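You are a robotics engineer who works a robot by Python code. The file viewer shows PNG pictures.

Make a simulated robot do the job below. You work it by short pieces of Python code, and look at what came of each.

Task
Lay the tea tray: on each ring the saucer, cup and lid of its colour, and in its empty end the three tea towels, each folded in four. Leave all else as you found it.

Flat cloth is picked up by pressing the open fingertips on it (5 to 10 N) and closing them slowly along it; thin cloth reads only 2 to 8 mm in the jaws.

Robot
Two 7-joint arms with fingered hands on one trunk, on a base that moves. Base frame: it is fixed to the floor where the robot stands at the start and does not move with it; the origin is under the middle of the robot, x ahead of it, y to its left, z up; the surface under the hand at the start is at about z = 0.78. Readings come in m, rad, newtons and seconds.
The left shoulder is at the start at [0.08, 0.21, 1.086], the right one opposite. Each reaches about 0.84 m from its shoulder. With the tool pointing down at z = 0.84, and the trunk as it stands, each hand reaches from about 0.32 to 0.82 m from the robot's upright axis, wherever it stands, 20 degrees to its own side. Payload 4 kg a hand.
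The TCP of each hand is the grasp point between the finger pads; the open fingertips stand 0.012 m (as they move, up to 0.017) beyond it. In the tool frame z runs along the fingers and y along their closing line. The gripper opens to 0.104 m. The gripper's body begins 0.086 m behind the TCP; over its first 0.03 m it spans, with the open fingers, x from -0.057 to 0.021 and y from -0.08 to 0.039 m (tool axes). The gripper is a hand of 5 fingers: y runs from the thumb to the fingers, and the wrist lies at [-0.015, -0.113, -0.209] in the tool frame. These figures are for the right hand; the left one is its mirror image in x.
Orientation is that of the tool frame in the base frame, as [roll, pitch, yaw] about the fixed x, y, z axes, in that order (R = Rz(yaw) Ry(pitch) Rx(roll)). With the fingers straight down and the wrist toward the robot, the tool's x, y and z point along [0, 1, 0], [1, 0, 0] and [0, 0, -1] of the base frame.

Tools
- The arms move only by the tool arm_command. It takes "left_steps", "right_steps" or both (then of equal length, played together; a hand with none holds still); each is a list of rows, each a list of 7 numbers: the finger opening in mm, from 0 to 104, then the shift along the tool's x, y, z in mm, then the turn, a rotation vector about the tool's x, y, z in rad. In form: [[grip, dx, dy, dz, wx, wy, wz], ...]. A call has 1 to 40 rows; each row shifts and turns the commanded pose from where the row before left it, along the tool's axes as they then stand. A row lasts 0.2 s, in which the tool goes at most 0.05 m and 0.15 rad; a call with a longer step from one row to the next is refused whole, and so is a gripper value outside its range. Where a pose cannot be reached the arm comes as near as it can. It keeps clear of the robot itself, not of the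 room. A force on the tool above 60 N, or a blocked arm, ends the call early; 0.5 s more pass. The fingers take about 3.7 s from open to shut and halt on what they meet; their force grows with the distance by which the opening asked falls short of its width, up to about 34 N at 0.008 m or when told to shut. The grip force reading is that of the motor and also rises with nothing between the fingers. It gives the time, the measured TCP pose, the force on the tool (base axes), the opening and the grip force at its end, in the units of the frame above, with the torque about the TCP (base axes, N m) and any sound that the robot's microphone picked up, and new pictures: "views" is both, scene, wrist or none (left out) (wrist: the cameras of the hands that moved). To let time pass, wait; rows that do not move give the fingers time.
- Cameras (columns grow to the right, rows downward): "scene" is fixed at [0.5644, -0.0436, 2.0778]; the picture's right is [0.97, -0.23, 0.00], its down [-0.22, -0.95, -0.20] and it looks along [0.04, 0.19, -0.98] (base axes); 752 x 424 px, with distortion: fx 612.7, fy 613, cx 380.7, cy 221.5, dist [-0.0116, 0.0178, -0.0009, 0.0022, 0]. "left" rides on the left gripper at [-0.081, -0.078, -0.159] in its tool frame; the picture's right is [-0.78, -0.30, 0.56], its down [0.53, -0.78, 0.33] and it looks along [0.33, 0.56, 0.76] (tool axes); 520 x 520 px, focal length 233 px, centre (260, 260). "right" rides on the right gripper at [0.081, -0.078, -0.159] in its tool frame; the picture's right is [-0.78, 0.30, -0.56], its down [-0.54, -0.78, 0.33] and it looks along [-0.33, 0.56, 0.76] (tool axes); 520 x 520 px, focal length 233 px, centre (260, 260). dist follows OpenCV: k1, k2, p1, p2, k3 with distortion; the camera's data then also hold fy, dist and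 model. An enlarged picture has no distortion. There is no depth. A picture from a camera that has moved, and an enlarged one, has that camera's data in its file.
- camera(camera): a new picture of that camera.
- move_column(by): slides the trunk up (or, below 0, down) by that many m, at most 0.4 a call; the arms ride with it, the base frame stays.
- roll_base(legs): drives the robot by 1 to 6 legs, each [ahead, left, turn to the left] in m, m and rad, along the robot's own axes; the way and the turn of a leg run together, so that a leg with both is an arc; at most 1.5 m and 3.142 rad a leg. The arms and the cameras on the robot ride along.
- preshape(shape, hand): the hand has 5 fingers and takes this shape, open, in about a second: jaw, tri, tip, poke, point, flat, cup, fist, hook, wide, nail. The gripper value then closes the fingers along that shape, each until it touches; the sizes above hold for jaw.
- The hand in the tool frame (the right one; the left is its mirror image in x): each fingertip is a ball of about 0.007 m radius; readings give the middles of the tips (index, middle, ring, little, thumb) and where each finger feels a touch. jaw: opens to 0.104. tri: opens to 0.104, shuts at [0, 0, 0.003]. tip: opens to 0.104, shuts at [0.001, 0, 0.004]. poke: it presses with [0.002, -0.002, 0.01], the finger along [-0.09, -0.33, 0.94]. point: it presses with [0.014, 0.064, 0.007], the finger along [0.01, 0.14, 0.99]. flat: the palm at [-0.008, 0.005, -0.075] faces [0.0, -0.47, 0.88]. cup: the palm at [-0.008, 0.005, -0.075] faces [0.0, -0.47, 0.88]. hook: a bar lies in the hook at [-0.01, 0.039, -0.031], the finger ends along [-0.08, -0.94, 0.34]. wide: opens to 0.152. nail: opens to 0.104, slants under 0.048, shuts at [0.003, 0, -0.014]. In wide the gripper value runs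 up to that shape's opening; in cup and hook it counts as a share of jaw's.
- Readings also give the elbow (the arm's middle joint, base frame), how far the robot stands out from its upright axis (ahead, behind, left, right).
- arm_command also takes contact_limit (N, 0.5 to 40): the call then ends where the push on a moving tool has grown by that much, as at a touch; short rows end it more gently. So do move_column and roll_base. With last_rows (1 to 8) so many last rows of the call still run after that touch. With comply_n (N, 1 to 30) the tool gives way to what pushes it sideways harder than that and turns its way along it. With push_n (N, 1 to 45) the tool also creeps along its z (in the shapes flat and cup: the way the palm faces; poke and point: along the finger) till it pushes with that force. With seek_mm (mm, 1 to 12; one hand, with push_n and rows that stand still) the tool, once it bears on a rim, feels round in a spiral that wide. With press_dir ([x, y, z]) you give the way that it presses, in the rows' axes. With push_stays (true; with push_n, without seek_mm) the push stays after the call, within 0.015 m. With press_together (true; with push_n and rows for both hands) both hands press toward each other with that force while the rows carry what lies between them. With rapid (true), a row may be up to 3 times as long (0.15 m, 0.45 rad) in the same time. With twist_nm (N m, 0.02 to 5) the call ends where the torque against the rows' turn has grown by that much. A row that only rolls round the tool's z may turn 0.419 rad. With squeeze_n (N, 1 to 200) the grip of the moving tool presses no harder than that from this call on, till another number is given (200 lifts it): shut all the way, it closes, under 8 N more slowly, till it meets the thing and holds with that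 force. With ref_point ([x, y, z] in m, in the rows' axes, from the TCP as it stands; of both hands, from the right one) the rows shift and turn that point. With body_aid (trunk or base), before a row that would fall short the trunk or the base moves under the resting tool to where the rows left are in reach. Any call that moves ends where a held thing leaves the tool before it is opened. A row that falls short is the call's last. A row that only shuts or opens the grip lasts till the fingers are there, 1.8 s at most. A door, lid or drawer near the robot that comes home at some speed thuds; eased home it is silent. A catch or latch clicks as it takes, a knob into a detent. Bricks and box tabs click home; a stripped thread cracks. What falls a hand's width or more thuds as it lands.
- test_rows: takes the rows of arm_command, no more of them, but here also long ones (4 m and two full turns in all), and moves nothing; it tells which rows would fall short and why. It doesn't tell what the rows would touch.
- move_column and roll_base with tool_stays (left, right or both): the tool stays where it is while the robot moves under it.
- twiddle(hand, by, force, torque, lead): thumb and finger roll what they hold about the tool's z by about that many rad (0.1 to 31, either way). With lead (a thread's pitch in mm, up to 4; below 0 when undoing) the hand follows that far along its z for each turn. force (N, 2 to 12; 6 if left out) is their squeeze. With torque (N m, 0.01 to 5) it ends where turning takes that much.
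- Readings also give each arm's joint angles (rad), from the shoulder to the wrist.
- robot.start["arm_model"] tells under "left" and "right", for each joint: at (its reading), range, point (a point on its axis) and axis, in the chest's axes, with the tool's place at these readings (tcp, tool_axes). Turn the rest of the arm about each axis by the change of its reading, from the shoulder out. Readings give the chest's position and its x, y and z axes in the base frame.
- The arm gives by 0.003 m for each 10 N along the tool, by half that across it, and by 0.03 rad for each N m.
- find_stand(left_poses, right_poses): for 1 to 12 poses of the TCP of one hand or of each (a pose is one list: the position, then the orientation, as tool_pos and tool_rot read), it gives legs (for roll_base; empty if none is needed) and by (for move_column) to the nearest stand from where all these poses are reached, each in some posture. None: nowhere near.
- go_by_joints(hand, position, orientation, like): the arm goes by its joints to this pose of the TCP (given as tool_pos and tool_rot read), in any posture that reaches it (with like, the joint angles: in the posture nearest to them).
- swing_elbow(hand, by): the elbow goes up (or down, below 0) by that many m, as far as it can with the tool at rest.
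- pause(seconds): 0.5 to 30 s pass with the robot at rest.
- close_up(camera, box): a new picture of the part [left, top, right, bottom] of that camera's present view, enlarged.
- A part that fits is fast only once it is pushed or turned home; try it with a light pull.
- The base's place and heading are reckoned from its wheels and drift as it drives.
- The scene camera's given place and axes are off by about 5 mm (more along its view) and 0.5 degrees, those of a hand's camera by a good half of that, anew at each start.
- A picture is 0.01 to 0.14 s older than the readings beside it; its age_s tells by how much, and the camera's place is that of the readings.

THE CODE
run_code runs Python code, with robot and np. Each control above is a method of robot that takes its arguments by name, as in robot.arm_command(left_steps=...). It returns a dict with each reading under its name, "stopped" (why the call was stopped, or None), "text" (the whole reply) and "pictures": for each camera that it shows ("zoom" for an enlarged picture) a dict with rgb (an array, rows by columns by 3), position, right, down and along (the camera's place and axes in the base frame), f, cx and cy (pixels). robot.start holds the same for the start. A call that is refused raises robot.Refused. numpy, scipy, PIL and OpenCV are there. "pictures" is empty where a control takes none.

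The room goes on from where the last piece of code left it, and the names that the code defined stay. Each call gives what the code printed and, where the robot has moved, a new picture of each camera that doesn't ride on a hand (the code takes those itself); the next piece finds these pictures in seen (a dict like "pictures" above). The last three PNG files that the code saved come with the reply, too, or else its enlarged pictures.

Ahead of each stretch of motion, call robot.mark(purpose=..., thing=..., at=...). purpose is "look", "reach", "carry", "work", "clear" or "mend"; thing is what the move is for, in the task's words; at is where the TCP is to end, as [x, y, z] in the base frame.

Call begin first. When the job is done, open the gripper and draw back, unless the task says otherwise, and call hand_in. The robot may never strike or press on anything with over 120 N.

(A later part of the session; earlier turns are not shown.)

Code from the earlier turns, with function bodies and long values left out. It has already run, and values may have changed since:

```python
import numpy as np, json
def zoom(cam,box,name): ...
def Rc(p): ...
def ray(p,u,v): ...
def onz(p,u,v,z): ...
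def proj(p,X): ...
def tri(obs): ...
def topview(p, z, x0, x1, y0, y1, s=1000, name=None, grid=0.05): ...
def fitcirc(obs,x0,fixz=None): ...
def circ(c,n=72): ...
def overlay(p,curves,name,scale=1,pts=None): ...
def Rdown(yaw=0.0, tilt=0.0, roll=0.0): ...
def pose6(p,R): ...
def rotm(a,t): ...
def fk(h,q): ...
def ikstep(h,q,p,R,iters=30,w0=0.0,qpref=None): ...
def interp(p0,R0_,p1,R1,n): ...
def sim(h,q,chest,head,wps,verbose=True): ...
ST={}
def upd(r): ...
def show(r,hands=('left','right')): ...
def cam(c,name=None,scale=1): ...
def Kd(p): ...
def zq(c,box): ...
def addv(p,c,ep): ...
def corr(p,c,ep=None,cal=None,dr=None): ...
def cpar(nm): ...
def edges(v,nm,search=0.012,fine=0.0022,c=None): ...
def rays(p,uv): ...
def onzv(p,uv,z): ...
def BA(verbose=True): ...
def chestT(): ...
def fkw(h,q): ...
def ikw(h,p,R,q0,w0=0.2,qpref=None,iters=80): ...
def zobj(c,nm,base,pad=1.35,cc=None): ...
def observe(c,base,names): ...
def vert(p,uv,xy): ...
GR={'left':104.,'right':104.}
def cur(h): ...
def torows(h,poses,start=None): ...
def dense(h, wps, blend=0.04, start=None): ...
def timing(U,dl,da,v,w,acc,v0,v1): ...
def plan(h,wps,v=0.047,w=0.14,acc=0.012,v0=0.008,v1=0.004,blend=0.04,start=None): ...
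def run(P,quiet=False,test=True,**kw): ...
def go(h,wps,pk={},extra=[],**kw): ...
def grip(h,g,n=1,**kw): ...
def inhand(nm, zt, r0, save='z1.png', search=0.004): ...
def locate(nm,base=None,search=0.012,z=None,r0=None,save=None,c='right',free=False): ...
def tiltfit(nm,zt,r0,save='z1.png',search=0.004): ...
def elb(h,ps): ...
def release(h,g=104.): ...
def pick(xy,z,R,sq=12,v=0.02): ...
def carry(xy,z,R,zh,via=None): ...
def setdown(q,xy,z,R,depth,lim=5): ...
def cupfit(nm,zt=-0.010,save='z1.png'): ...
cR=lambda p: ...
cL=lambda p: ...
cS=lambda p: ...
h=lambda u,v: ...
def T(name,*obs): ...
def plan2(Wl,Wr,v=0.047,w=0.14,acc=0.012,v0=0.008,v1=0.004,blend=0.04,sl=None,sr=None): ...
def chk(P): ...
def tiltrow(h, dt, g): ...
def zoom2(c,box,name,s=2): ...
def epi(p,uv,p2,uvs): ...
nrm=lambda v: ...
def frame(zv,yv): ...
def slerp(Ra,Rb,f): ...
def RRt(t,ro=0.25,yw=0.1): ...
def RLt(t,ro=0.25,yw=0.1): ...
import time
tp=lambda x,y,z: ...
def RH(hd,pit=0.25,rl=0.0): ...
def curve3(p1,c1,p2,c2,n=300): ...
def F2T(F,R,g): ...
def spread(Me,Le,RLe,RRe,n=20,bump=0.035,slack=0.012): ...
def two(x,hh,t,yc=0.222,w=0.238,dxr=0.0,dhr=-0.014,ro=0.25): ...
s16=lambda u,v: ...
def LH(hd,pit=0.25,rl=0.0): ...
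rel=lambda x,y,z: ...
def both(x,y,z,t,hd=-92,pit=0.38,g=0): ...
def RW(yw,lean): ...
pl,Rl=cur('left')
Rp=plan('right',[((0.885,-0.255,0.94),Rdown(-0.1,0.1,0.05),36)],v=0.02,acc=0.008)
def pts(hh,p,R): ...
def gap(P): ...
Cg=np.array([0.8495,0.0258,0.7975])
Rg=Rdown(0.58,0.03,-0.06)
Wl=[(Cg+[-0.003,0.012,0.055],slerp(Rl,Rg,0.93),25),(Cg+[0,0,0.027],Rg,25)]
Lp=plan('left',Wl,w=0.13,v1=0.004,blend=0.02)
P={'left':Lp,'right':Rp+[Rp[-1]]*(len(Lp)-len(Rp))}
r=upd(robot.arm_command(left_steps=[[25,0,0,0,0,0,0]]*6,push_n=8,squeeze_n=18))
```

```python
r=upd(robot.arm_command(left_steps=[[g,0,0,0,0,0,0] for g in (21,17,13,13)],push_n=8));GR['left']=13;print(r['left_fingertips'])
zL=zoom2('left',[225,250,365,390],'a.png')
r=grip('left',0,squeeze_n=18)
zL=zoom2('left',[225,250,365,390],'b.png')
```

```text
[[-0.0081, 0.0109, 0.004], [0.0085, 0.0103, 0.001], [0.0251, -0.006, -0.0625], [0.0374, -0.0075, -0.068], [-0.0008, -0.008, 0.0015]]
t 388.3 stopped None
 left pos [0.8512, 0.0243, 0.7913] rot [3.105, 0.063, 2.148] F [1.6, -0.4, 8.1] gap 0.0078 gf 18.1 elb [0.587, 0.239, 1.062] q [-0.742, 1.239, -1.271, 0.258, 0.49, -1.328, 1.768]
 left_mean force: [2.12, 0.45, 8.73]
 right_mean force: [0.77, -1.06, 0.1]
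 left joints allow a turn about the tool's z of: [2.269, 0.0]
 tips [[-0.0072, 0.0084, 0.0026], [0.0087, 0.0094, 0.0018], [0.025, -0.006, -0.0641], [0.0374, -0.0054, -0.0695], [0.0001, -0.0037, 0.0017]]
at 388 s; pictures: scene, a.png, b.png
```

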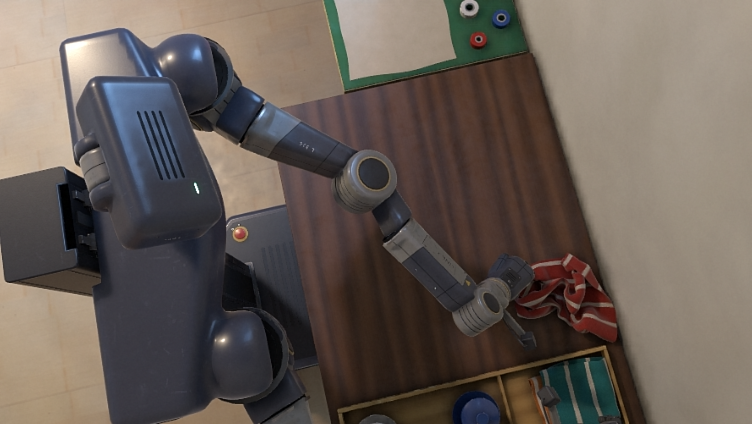

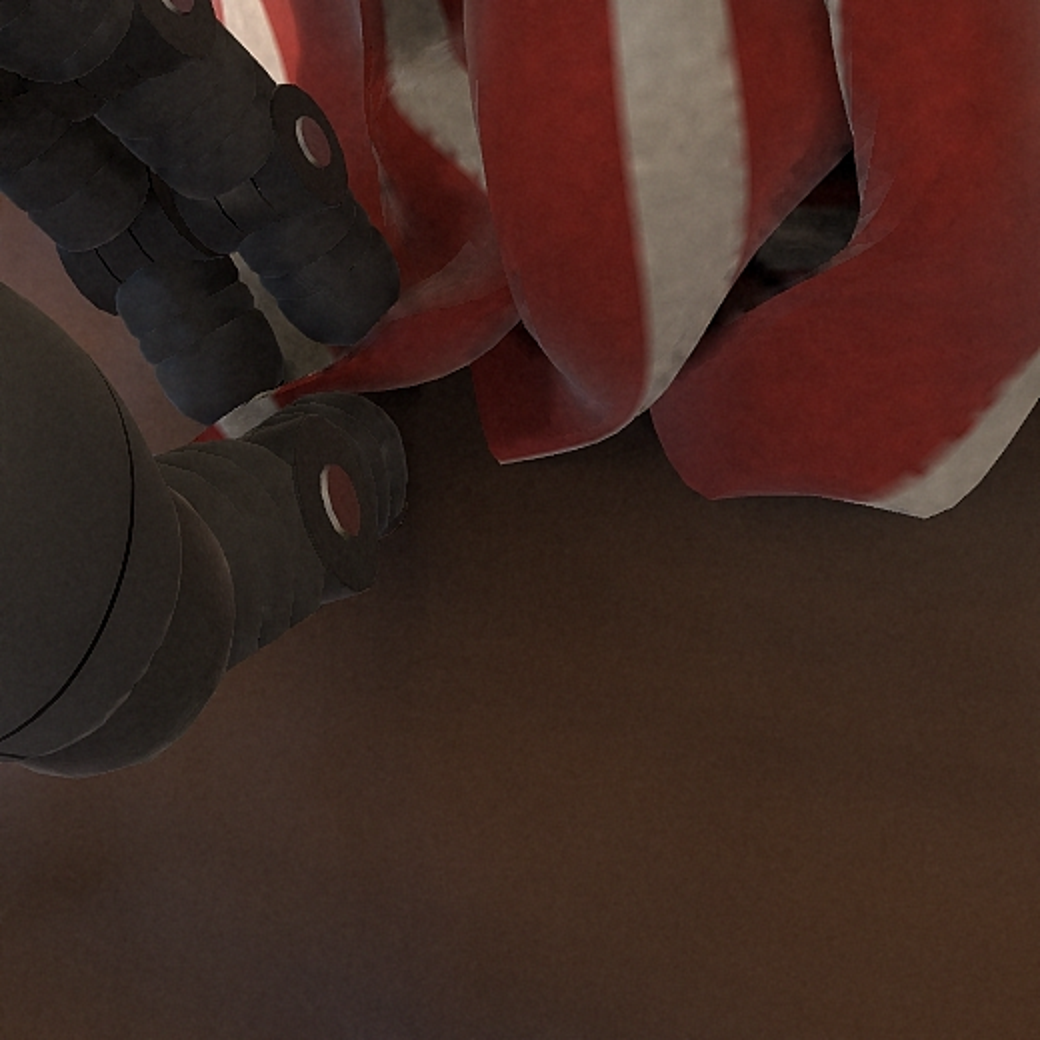

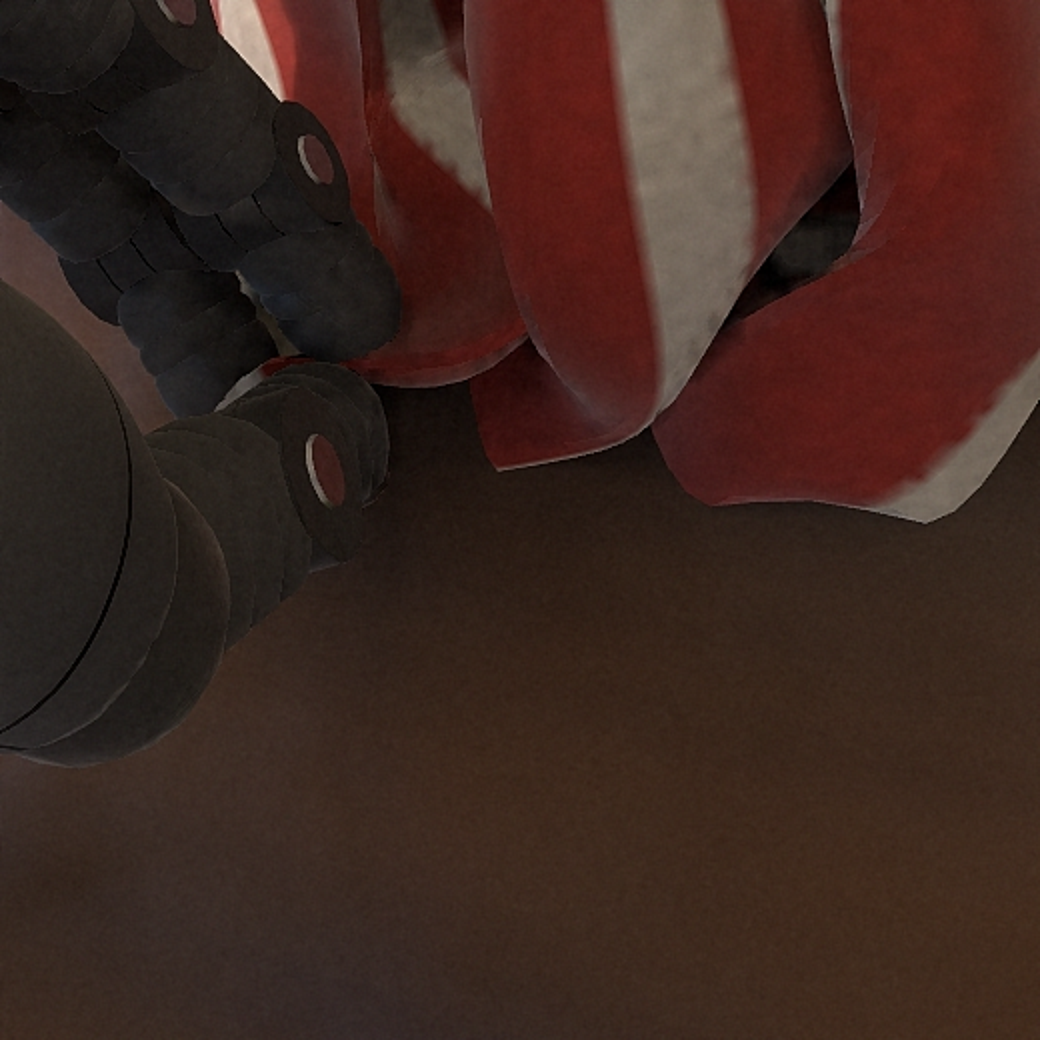

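```python
robot.mark(purpose='work',thing='red tea towel (lift by a corner to open it out)',at=[0.76,0.33,1.22])
p,R0=cur('left')
r=go('left',[(p+[-0.002,0.008,0.05],Rdown(0.5,0.05,-0.06),0)],pk=dict(v=0.014,acc=0.005,v0=0.005,v1=0.01));print(r['left_fingertips'])
zL=zoom2('left',[225,250,385,410],'b.png')
```

```text
t 390.4 stopped None
 left pos [0.8482, 0.0331, 0.8359] rot [3.1, 0.052, 2.075] F [0.7, 0.3, -0.5] gap 0.0060 gf 18.0 elb [0.614, 0.277, 1.066] q [-0.578, 1.253, -1.278, 0.578, 0.463, -1.48, 1.723]
 left joints allow a turn about the tool's z of: [2.269, -0.175]
[[-0.0072, 0.0081, 0.0042], [0.0089, 0.0068, 0.0028], [0.0244, -0.004, -0.0644], [0.0374, -0.0042, -0.0701], [-0.0011, -0.0041, 0.0003]]
at 390 s; pictures: scene, b.png
```

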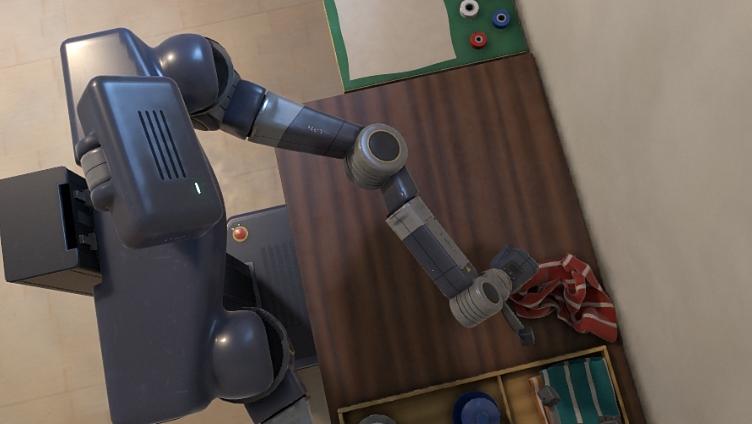

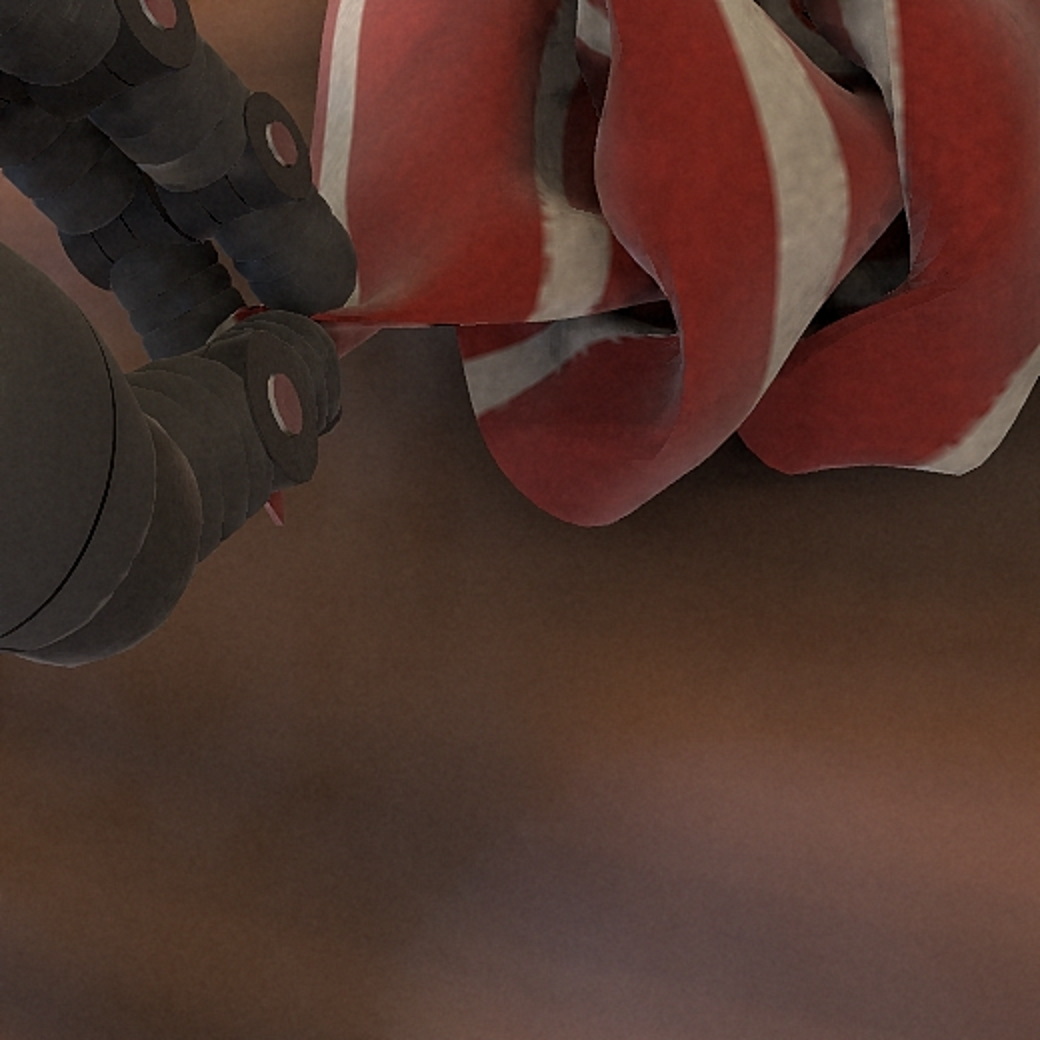

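```python
p0,R0=cur('left');pr,Rr=cur('right');Re=Rdown(-0.3,0.3)
Wl=[((0.84,0.11,1.02),slerp(R0,Re,0.4),0),((0.79,0.26,1.16),slerp(R0,Re,0.8),0),((0.76,0.33,1.22),Re,0)]
Rw=Rdown(0,0,0.9)
Wr=[((0.875,-0.235,0.955),slerp(Rr,Rw,0.08),36),((0.80,-0.07,0.99),slerp(Rr,Rw,0.6),34),((0.76,0.04,1.0),Rw,32)]
P=plan2(Wl,Wr,v=0.03,acc=0.006,v0=0.01,v1=0.004,blend=0.06);chk(P);print(gap(P))
r=run(P);print(r['left_fingertips'])
time.sleep(3.5)
L=cam('left','l.png',2);R=cam('right','r.png',2)
zS=zoom2('scene',[370,50,550,200],'a.png',1.6)
```

```text
21 rows: every row is in reach
left elbow y 0.28..0.59 zmin 1.07 end [0.6  0.59 1.16] [ 0.62  1.61 -0.61  1.88  1.14 -1.83  0.66] err 0.000
right elbow y -0.31..-0.30 zmin 1.09 end [ 0.4  -0.3   1.09] [ 1.41  1.34 -1.59  1.94  1.74 -0.64  0.66] err 0.000
0.13470306739538754
t 395.8 stopped None
 left pos [0.7594, 0.332, 1.2188] rot [2.84, 0.005, 1.269] F [1.0, -0.4, 0.3] gap 0.0054 gf 18.5 elb [0.584, 0.62, 1.183] q [0.709, 1.686, -0.684, 1.88, 1.236, -1.724, 0.716]
 right pos [0.7591, 0.0394, 0.9998] rot [-3.139, -0.902, 1.572] F [-1.2, 1.6, -0.3] gap 0.0327 gf 0.1 elb [0.393, -0.297, 1.09] q [1.422, 1.323, -1.578, 1.936, 1.765, -0.665, 0.63]
 left joints allow a turn about the tool's z of: [1.92, -0.524]
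 right joints allow a turn about the tool's z of: [0.698, -3.142]
[[-0.0086, 0.0068, 0.0032], [0.0089, 0.0068, 0.0028], [0.0244, -0.004, -0.0644], [0.0374, -0.0042, -0.0701], [0.0002, -0.0033, 0.0011]]
at 399 s; pictures: scene, l.png, r.png, a.png
```

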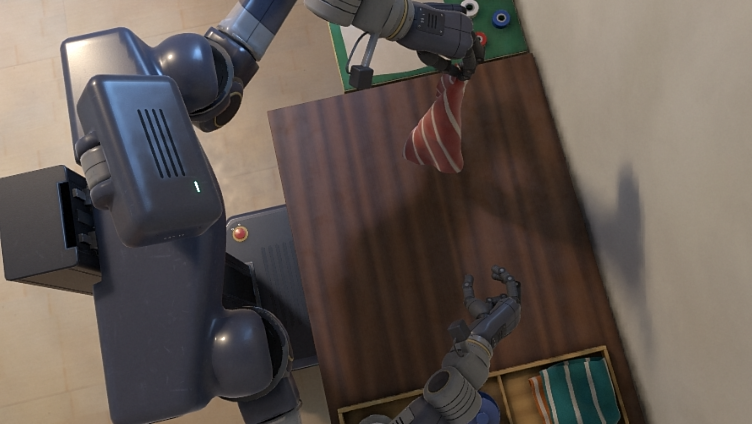

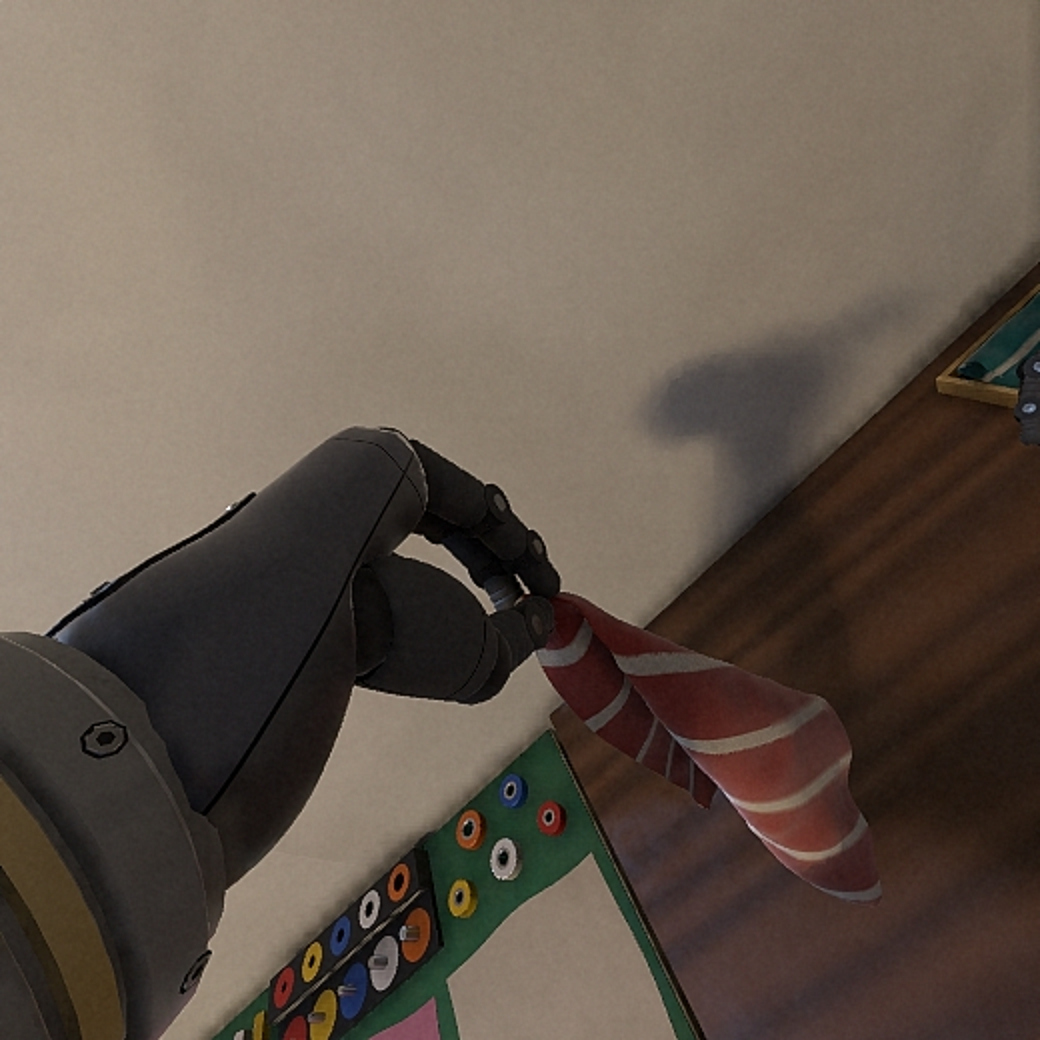

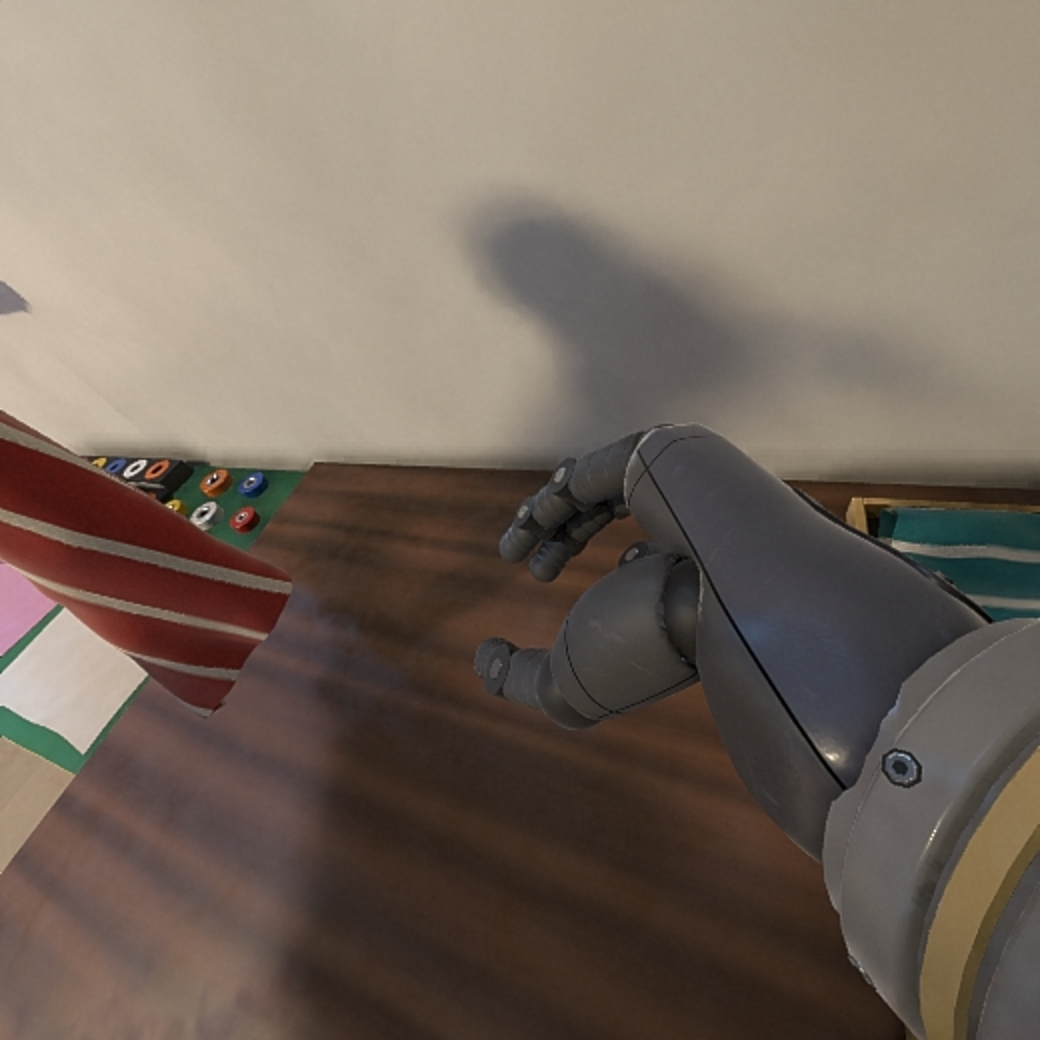

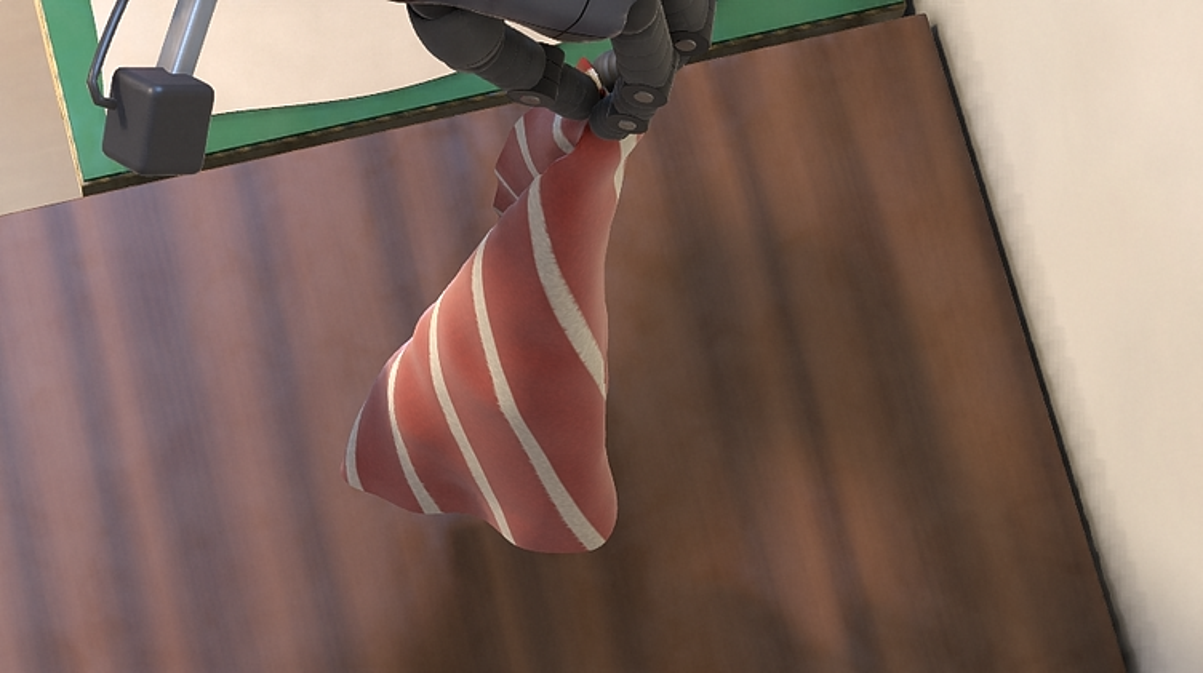

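```python
zL=zoom2('left',[245,270,445,470],'b.png')
zP=zoom2('scene',[435,52,495,112],'a.png',2)
zR=zoom2('right',[0,195,170,365],'c.png')
```

```text
at 399 s; pictures: b.png, a.png, c.png
```

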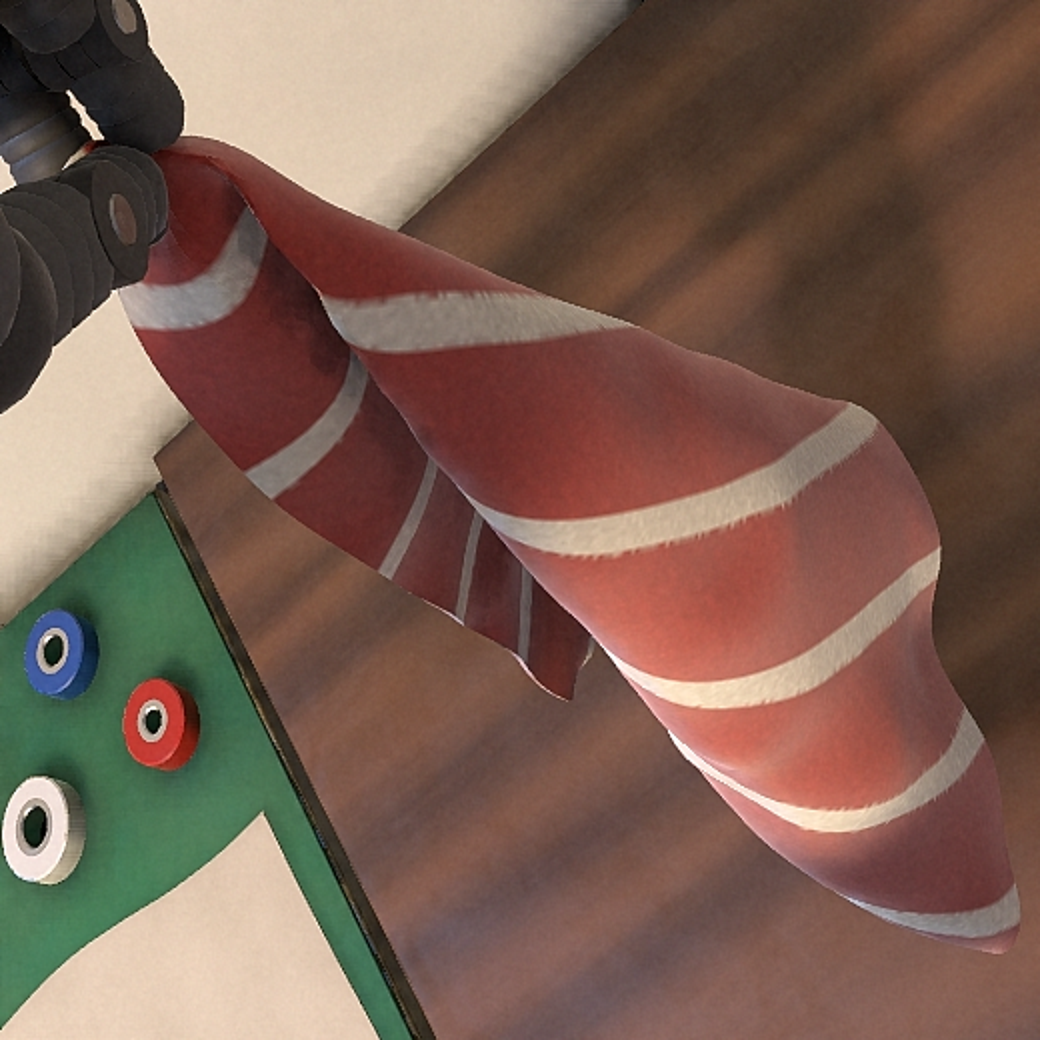

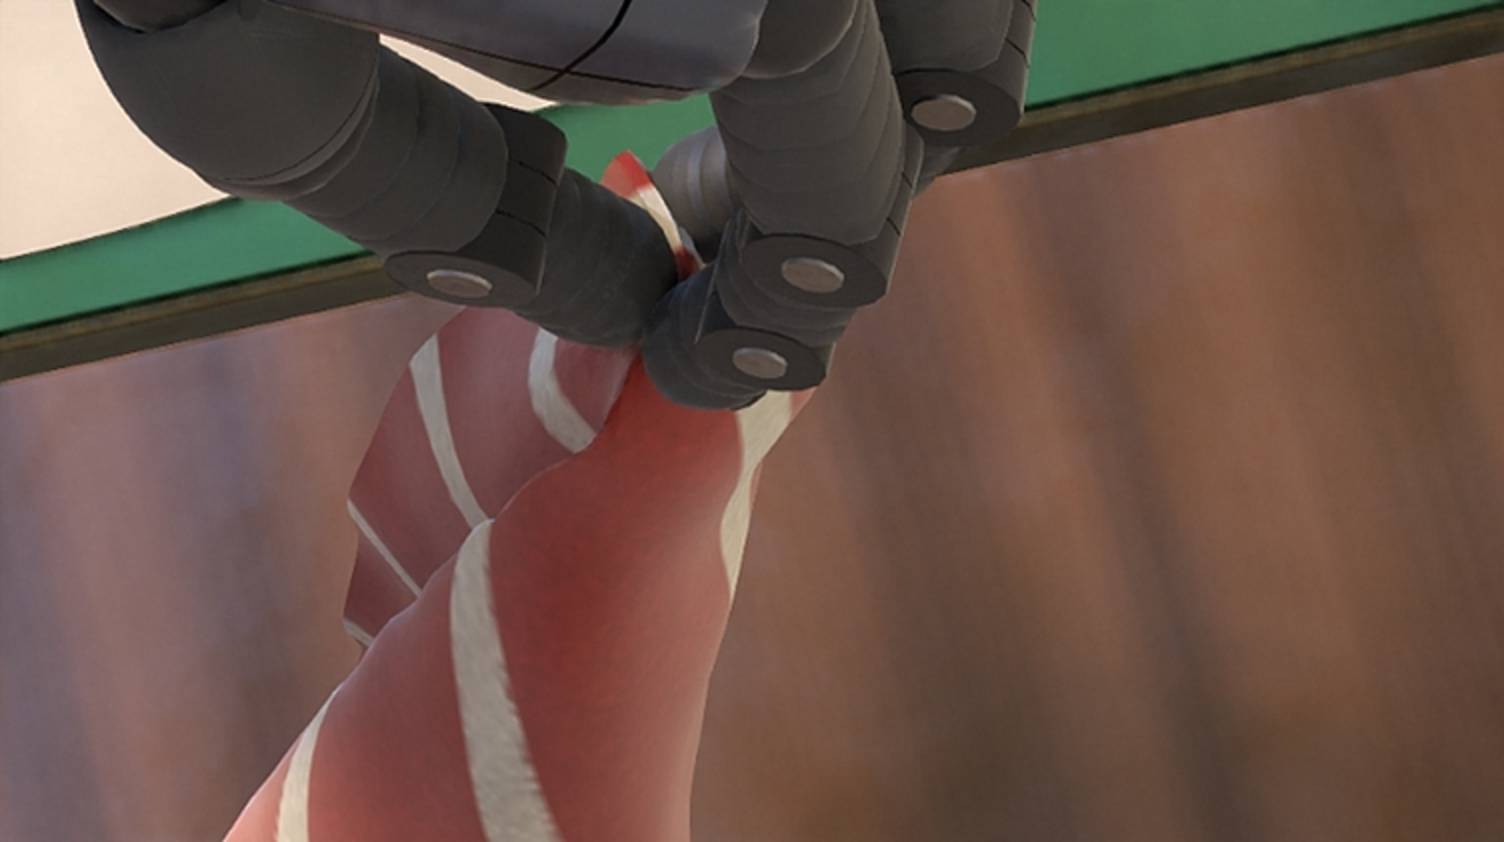

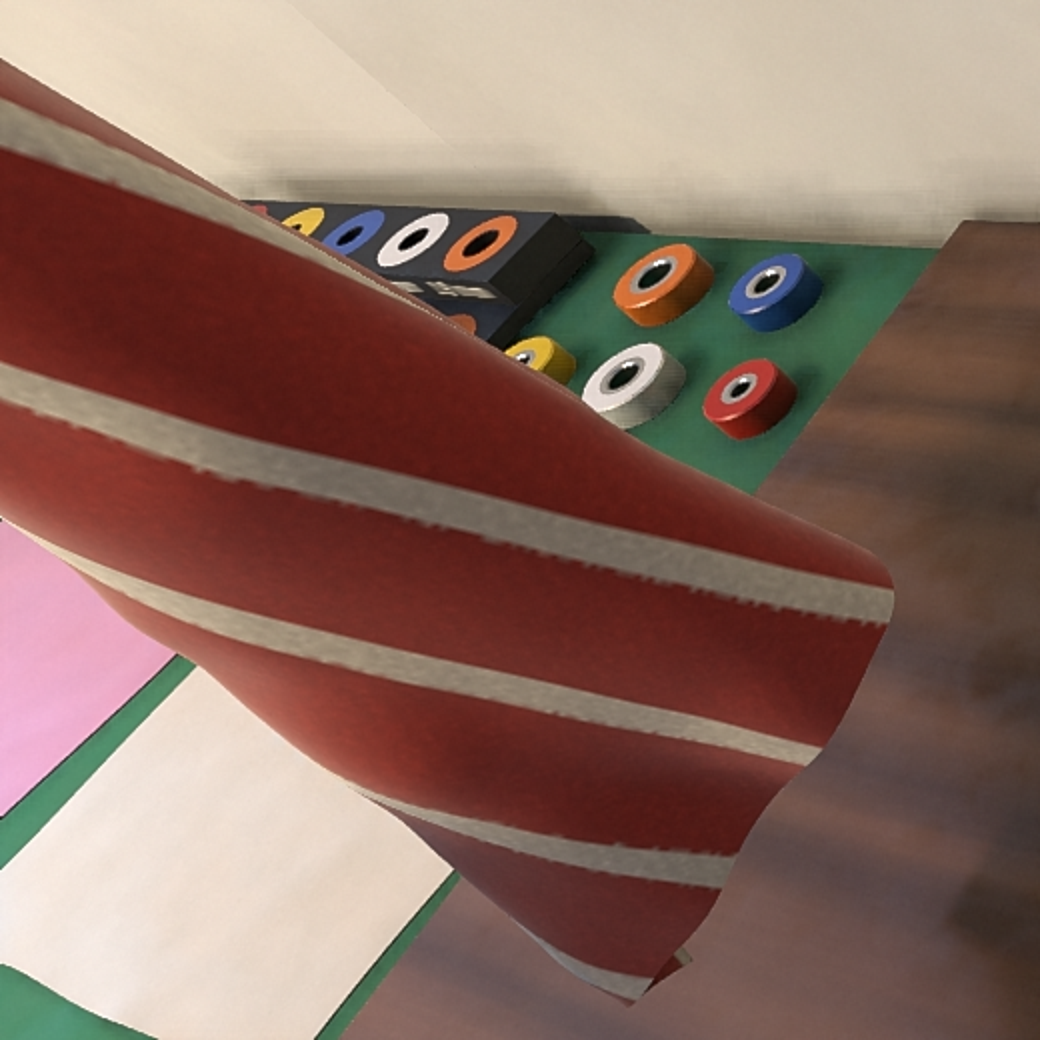

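```python
pl,Rl=cur('left')
for nm,a_,b_ in (('s4 a',(244,470),(436,336)),('s4 b',(273,498),(410,360)),('s3',(387,572),(349,504)),('s2',(460,618),(346,622))):
    X=T(nm,(zL,h(*a_)),(zP,h(*b_)));print('   rel',(X-pl).round(3))
print('s4');c=curve3(zL,[(320,462),(350,425),(366,375)],zP,[(410,360),(430,430),(455,490),(478,525)]);print((c-pl).round(3))
print('s3');c=curve3(zL,[(415,520),(436,465)],zP,[(349,510),(385,555),(418,595)]);print((c-pl).round(3))
o,d=ray(zL,*h(570,700))
for t in np.arange(0.36,0.46,0.01):X=o+d*t;print((X-pl).round(3),np.linalg.norm(X-pl).round(3),(proj(zP,X[None])*2).round())
zC=zoom2('left',[325,370,375,420],'b.png')
T('A2 tip',(zR,h(691,958)),(zL,h(1003,950)))
```

```text
s4 a [0.7497 0.3544 1.1555] [0.0007, 0.0007]
   rel [-0.01   0.022 -0.063]
s4 b [0.7479 0.3557 1.1461] [0.0003, 0.0003]
   rel [-0.012  0.024 -0.073]
s3 [0.7439 0.3558 1.1067] [0.0, 0.0]
   rel [-0.015  0.024 -0.112]
s2 [0.7484 0.3595 1.0608] [0.0002, 0.0002]
   rel [-0.011  0.028 -0.158]
s4
(320, 462) [436. 445.] [0.7487 0.3455 1.1433] 0.0000
(350, 425) [469. 511.] [0.7505 0.337  1.1427] 0.0000
(366, 375) [478. 525.] [0.7474 0.3276 1.1575] 0.0031
[[-0.011  0.014 -0.076]
 [-0.009  0.005 -0.076]
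 [-0.012 -0.004 -0.061]]
s3
(415, 520) [404. 577.] [0.7481 0.3452 1.1065] 0.0000
(436, 465) [418. 595.] [0.7443 0.333  1.1262] 0.0038
[[-0.011  0.013 -0.112]
 [-0.015  0.001 -0.093]]
[-0.021  0.027 -0.203] 0.206 [[245. 776.]]
[-0.018  0.029 -0.212] 0.215 [[260. 784.]]
[-0.015  0.031 -0.222] 0.224 [[274. 792.]]
[-0.011  0.033 -0.231] 0.233 [[289. 800.]]
[-0.008  0.035 -0.24 ] 0.243 [[303. 808.]]
[-0.005  0.037 -0.249] 0.252 [[317. 815.]]
[-0.002  0.039 -0.259] 0.262 [[331. 823.]]
[ 0.001  0.041 -0.268] 0.271 [[344. 831.]]
[ 0.005  0.043 -0.277] 0.281 [[358. 838.]]
[ 0.008  0.045 -0.287] 0.29 [[371. 845.]]
[ 0.011  0.047 -0.296] 0.3 [[384. 852.]]
A2 tip [0.6944 0.3359 0.8343] [0.0083, 0.0083]
at 399 s; pictures: b.png
```

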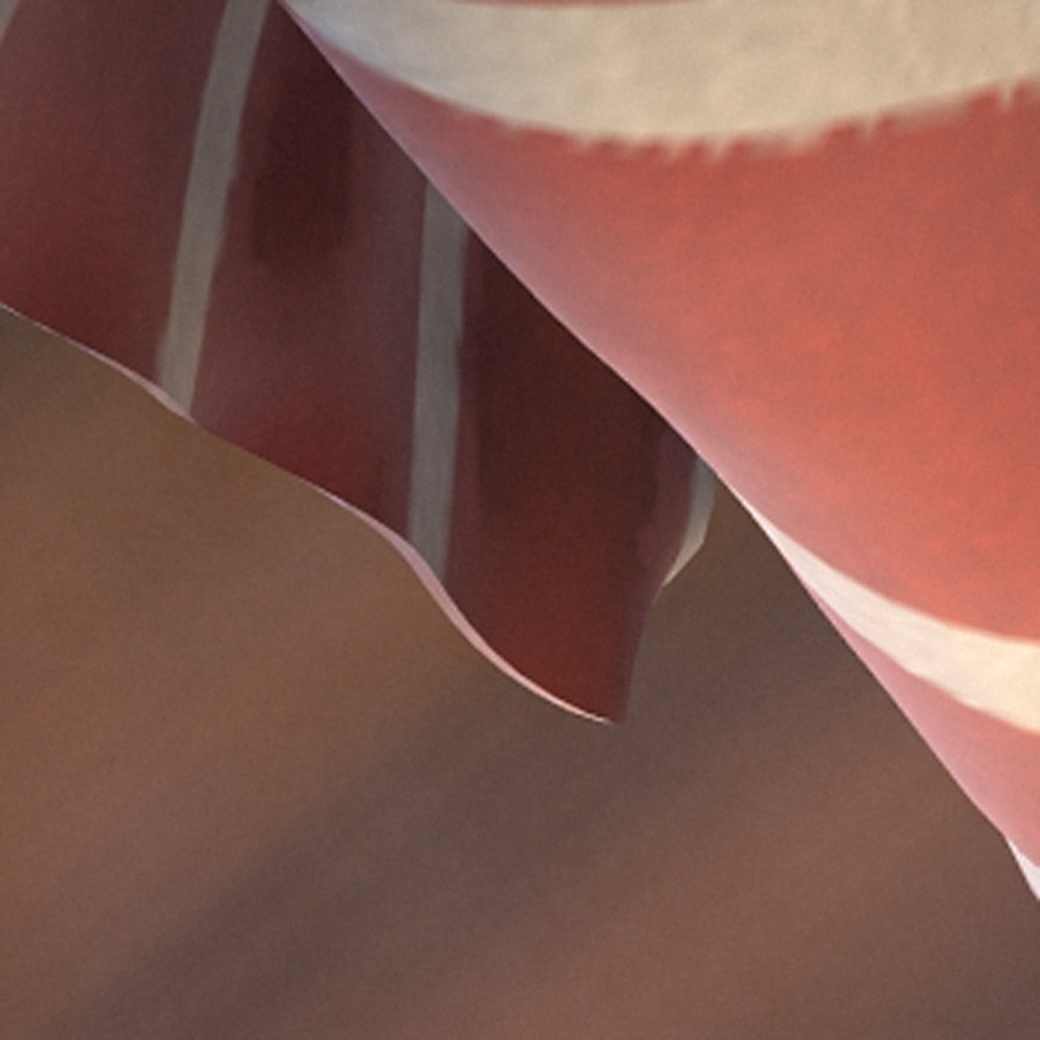

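```python
ps=cam('scene','s.png',2);pl=cam('left','l.png',2);pr=cam('right','r.png',2)
show(ST)
print(ST['left_fingertips'])
```

```text
t 395.8 stopped None
 left pos [0.7594, 0.332, 1.2188] rot [2.84, 0.005, 1.269] F [1.0, -0.4, 0.3] gap 0.0054 gf 18.5 elb [0.584, 0.62, 1.183] q [0.709, 1.686, -0.684, 1.88, 1.236, -1.724, 0.716]
 right pos [0.7591, 0.0394, 0.9998] rot [-3.139, -0.902, 1.572] F [-1.2, 1.6, -0.3] gap 0.0327 gf 0.1 elb [0.393, -0.297, 1.09] q [1.422, 1.323, -1.578, 1.936, 1.765, -0.665, 0.63]
 right joints allow a turn about the tool's z of: [0.698, -3.142]
 left_mean force: [2.12, 0.45, 8.73]
 right_mean force: [0.77, -1.06, 0.1]
 right_touch: [[0.0066, 0.012, 0.0044], [-0.0045, 0.0076, 0.0043], None, None, [0.0018, -0.0089, 0.0034]]
 stopped in row 4 (right hand): the held thing left the tool; the commanded pose is now the measured one
 stopped in row 5 (right hand): the force on the tool changed by as much as was asked; the commanded pose now lies on the row's line, as far along as the tool got
 stopped in row 8 (right hand): the force on the tool changed by as much as was asked; the commanded pose now lies on the row's line, as far along as the tool got
 stopped in row 7 (right hand): the force on the tool changed by as much as was asked; the commanded pose now lies on the row's line, as far along as the tool got
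 stopped in row 6 (right hand): the force on the tool changed by as much as was asked; the commanded pose now lies on the row's line, as far along as the tool got
 left joints allow a turn about the tool's z of: [1.92, -0.524]
 stopped in row 5 (left hand): the held thing left the tool; the commanded pose is now the measured one
 left_touch: [None, None, None, None, [-0.0046, -0.0094, 0.0111]]
[[-0.0086, 0.0068, 0.0032], [0.0089, 0.0068, 0.0028], [0.0244, -0.004, -0.0644], [0.0374, -0.0042, -0.0701], [0.0002, -0.0033, 0.0011]]
at 399 s; pictures: s.png, l.png, r.png
```

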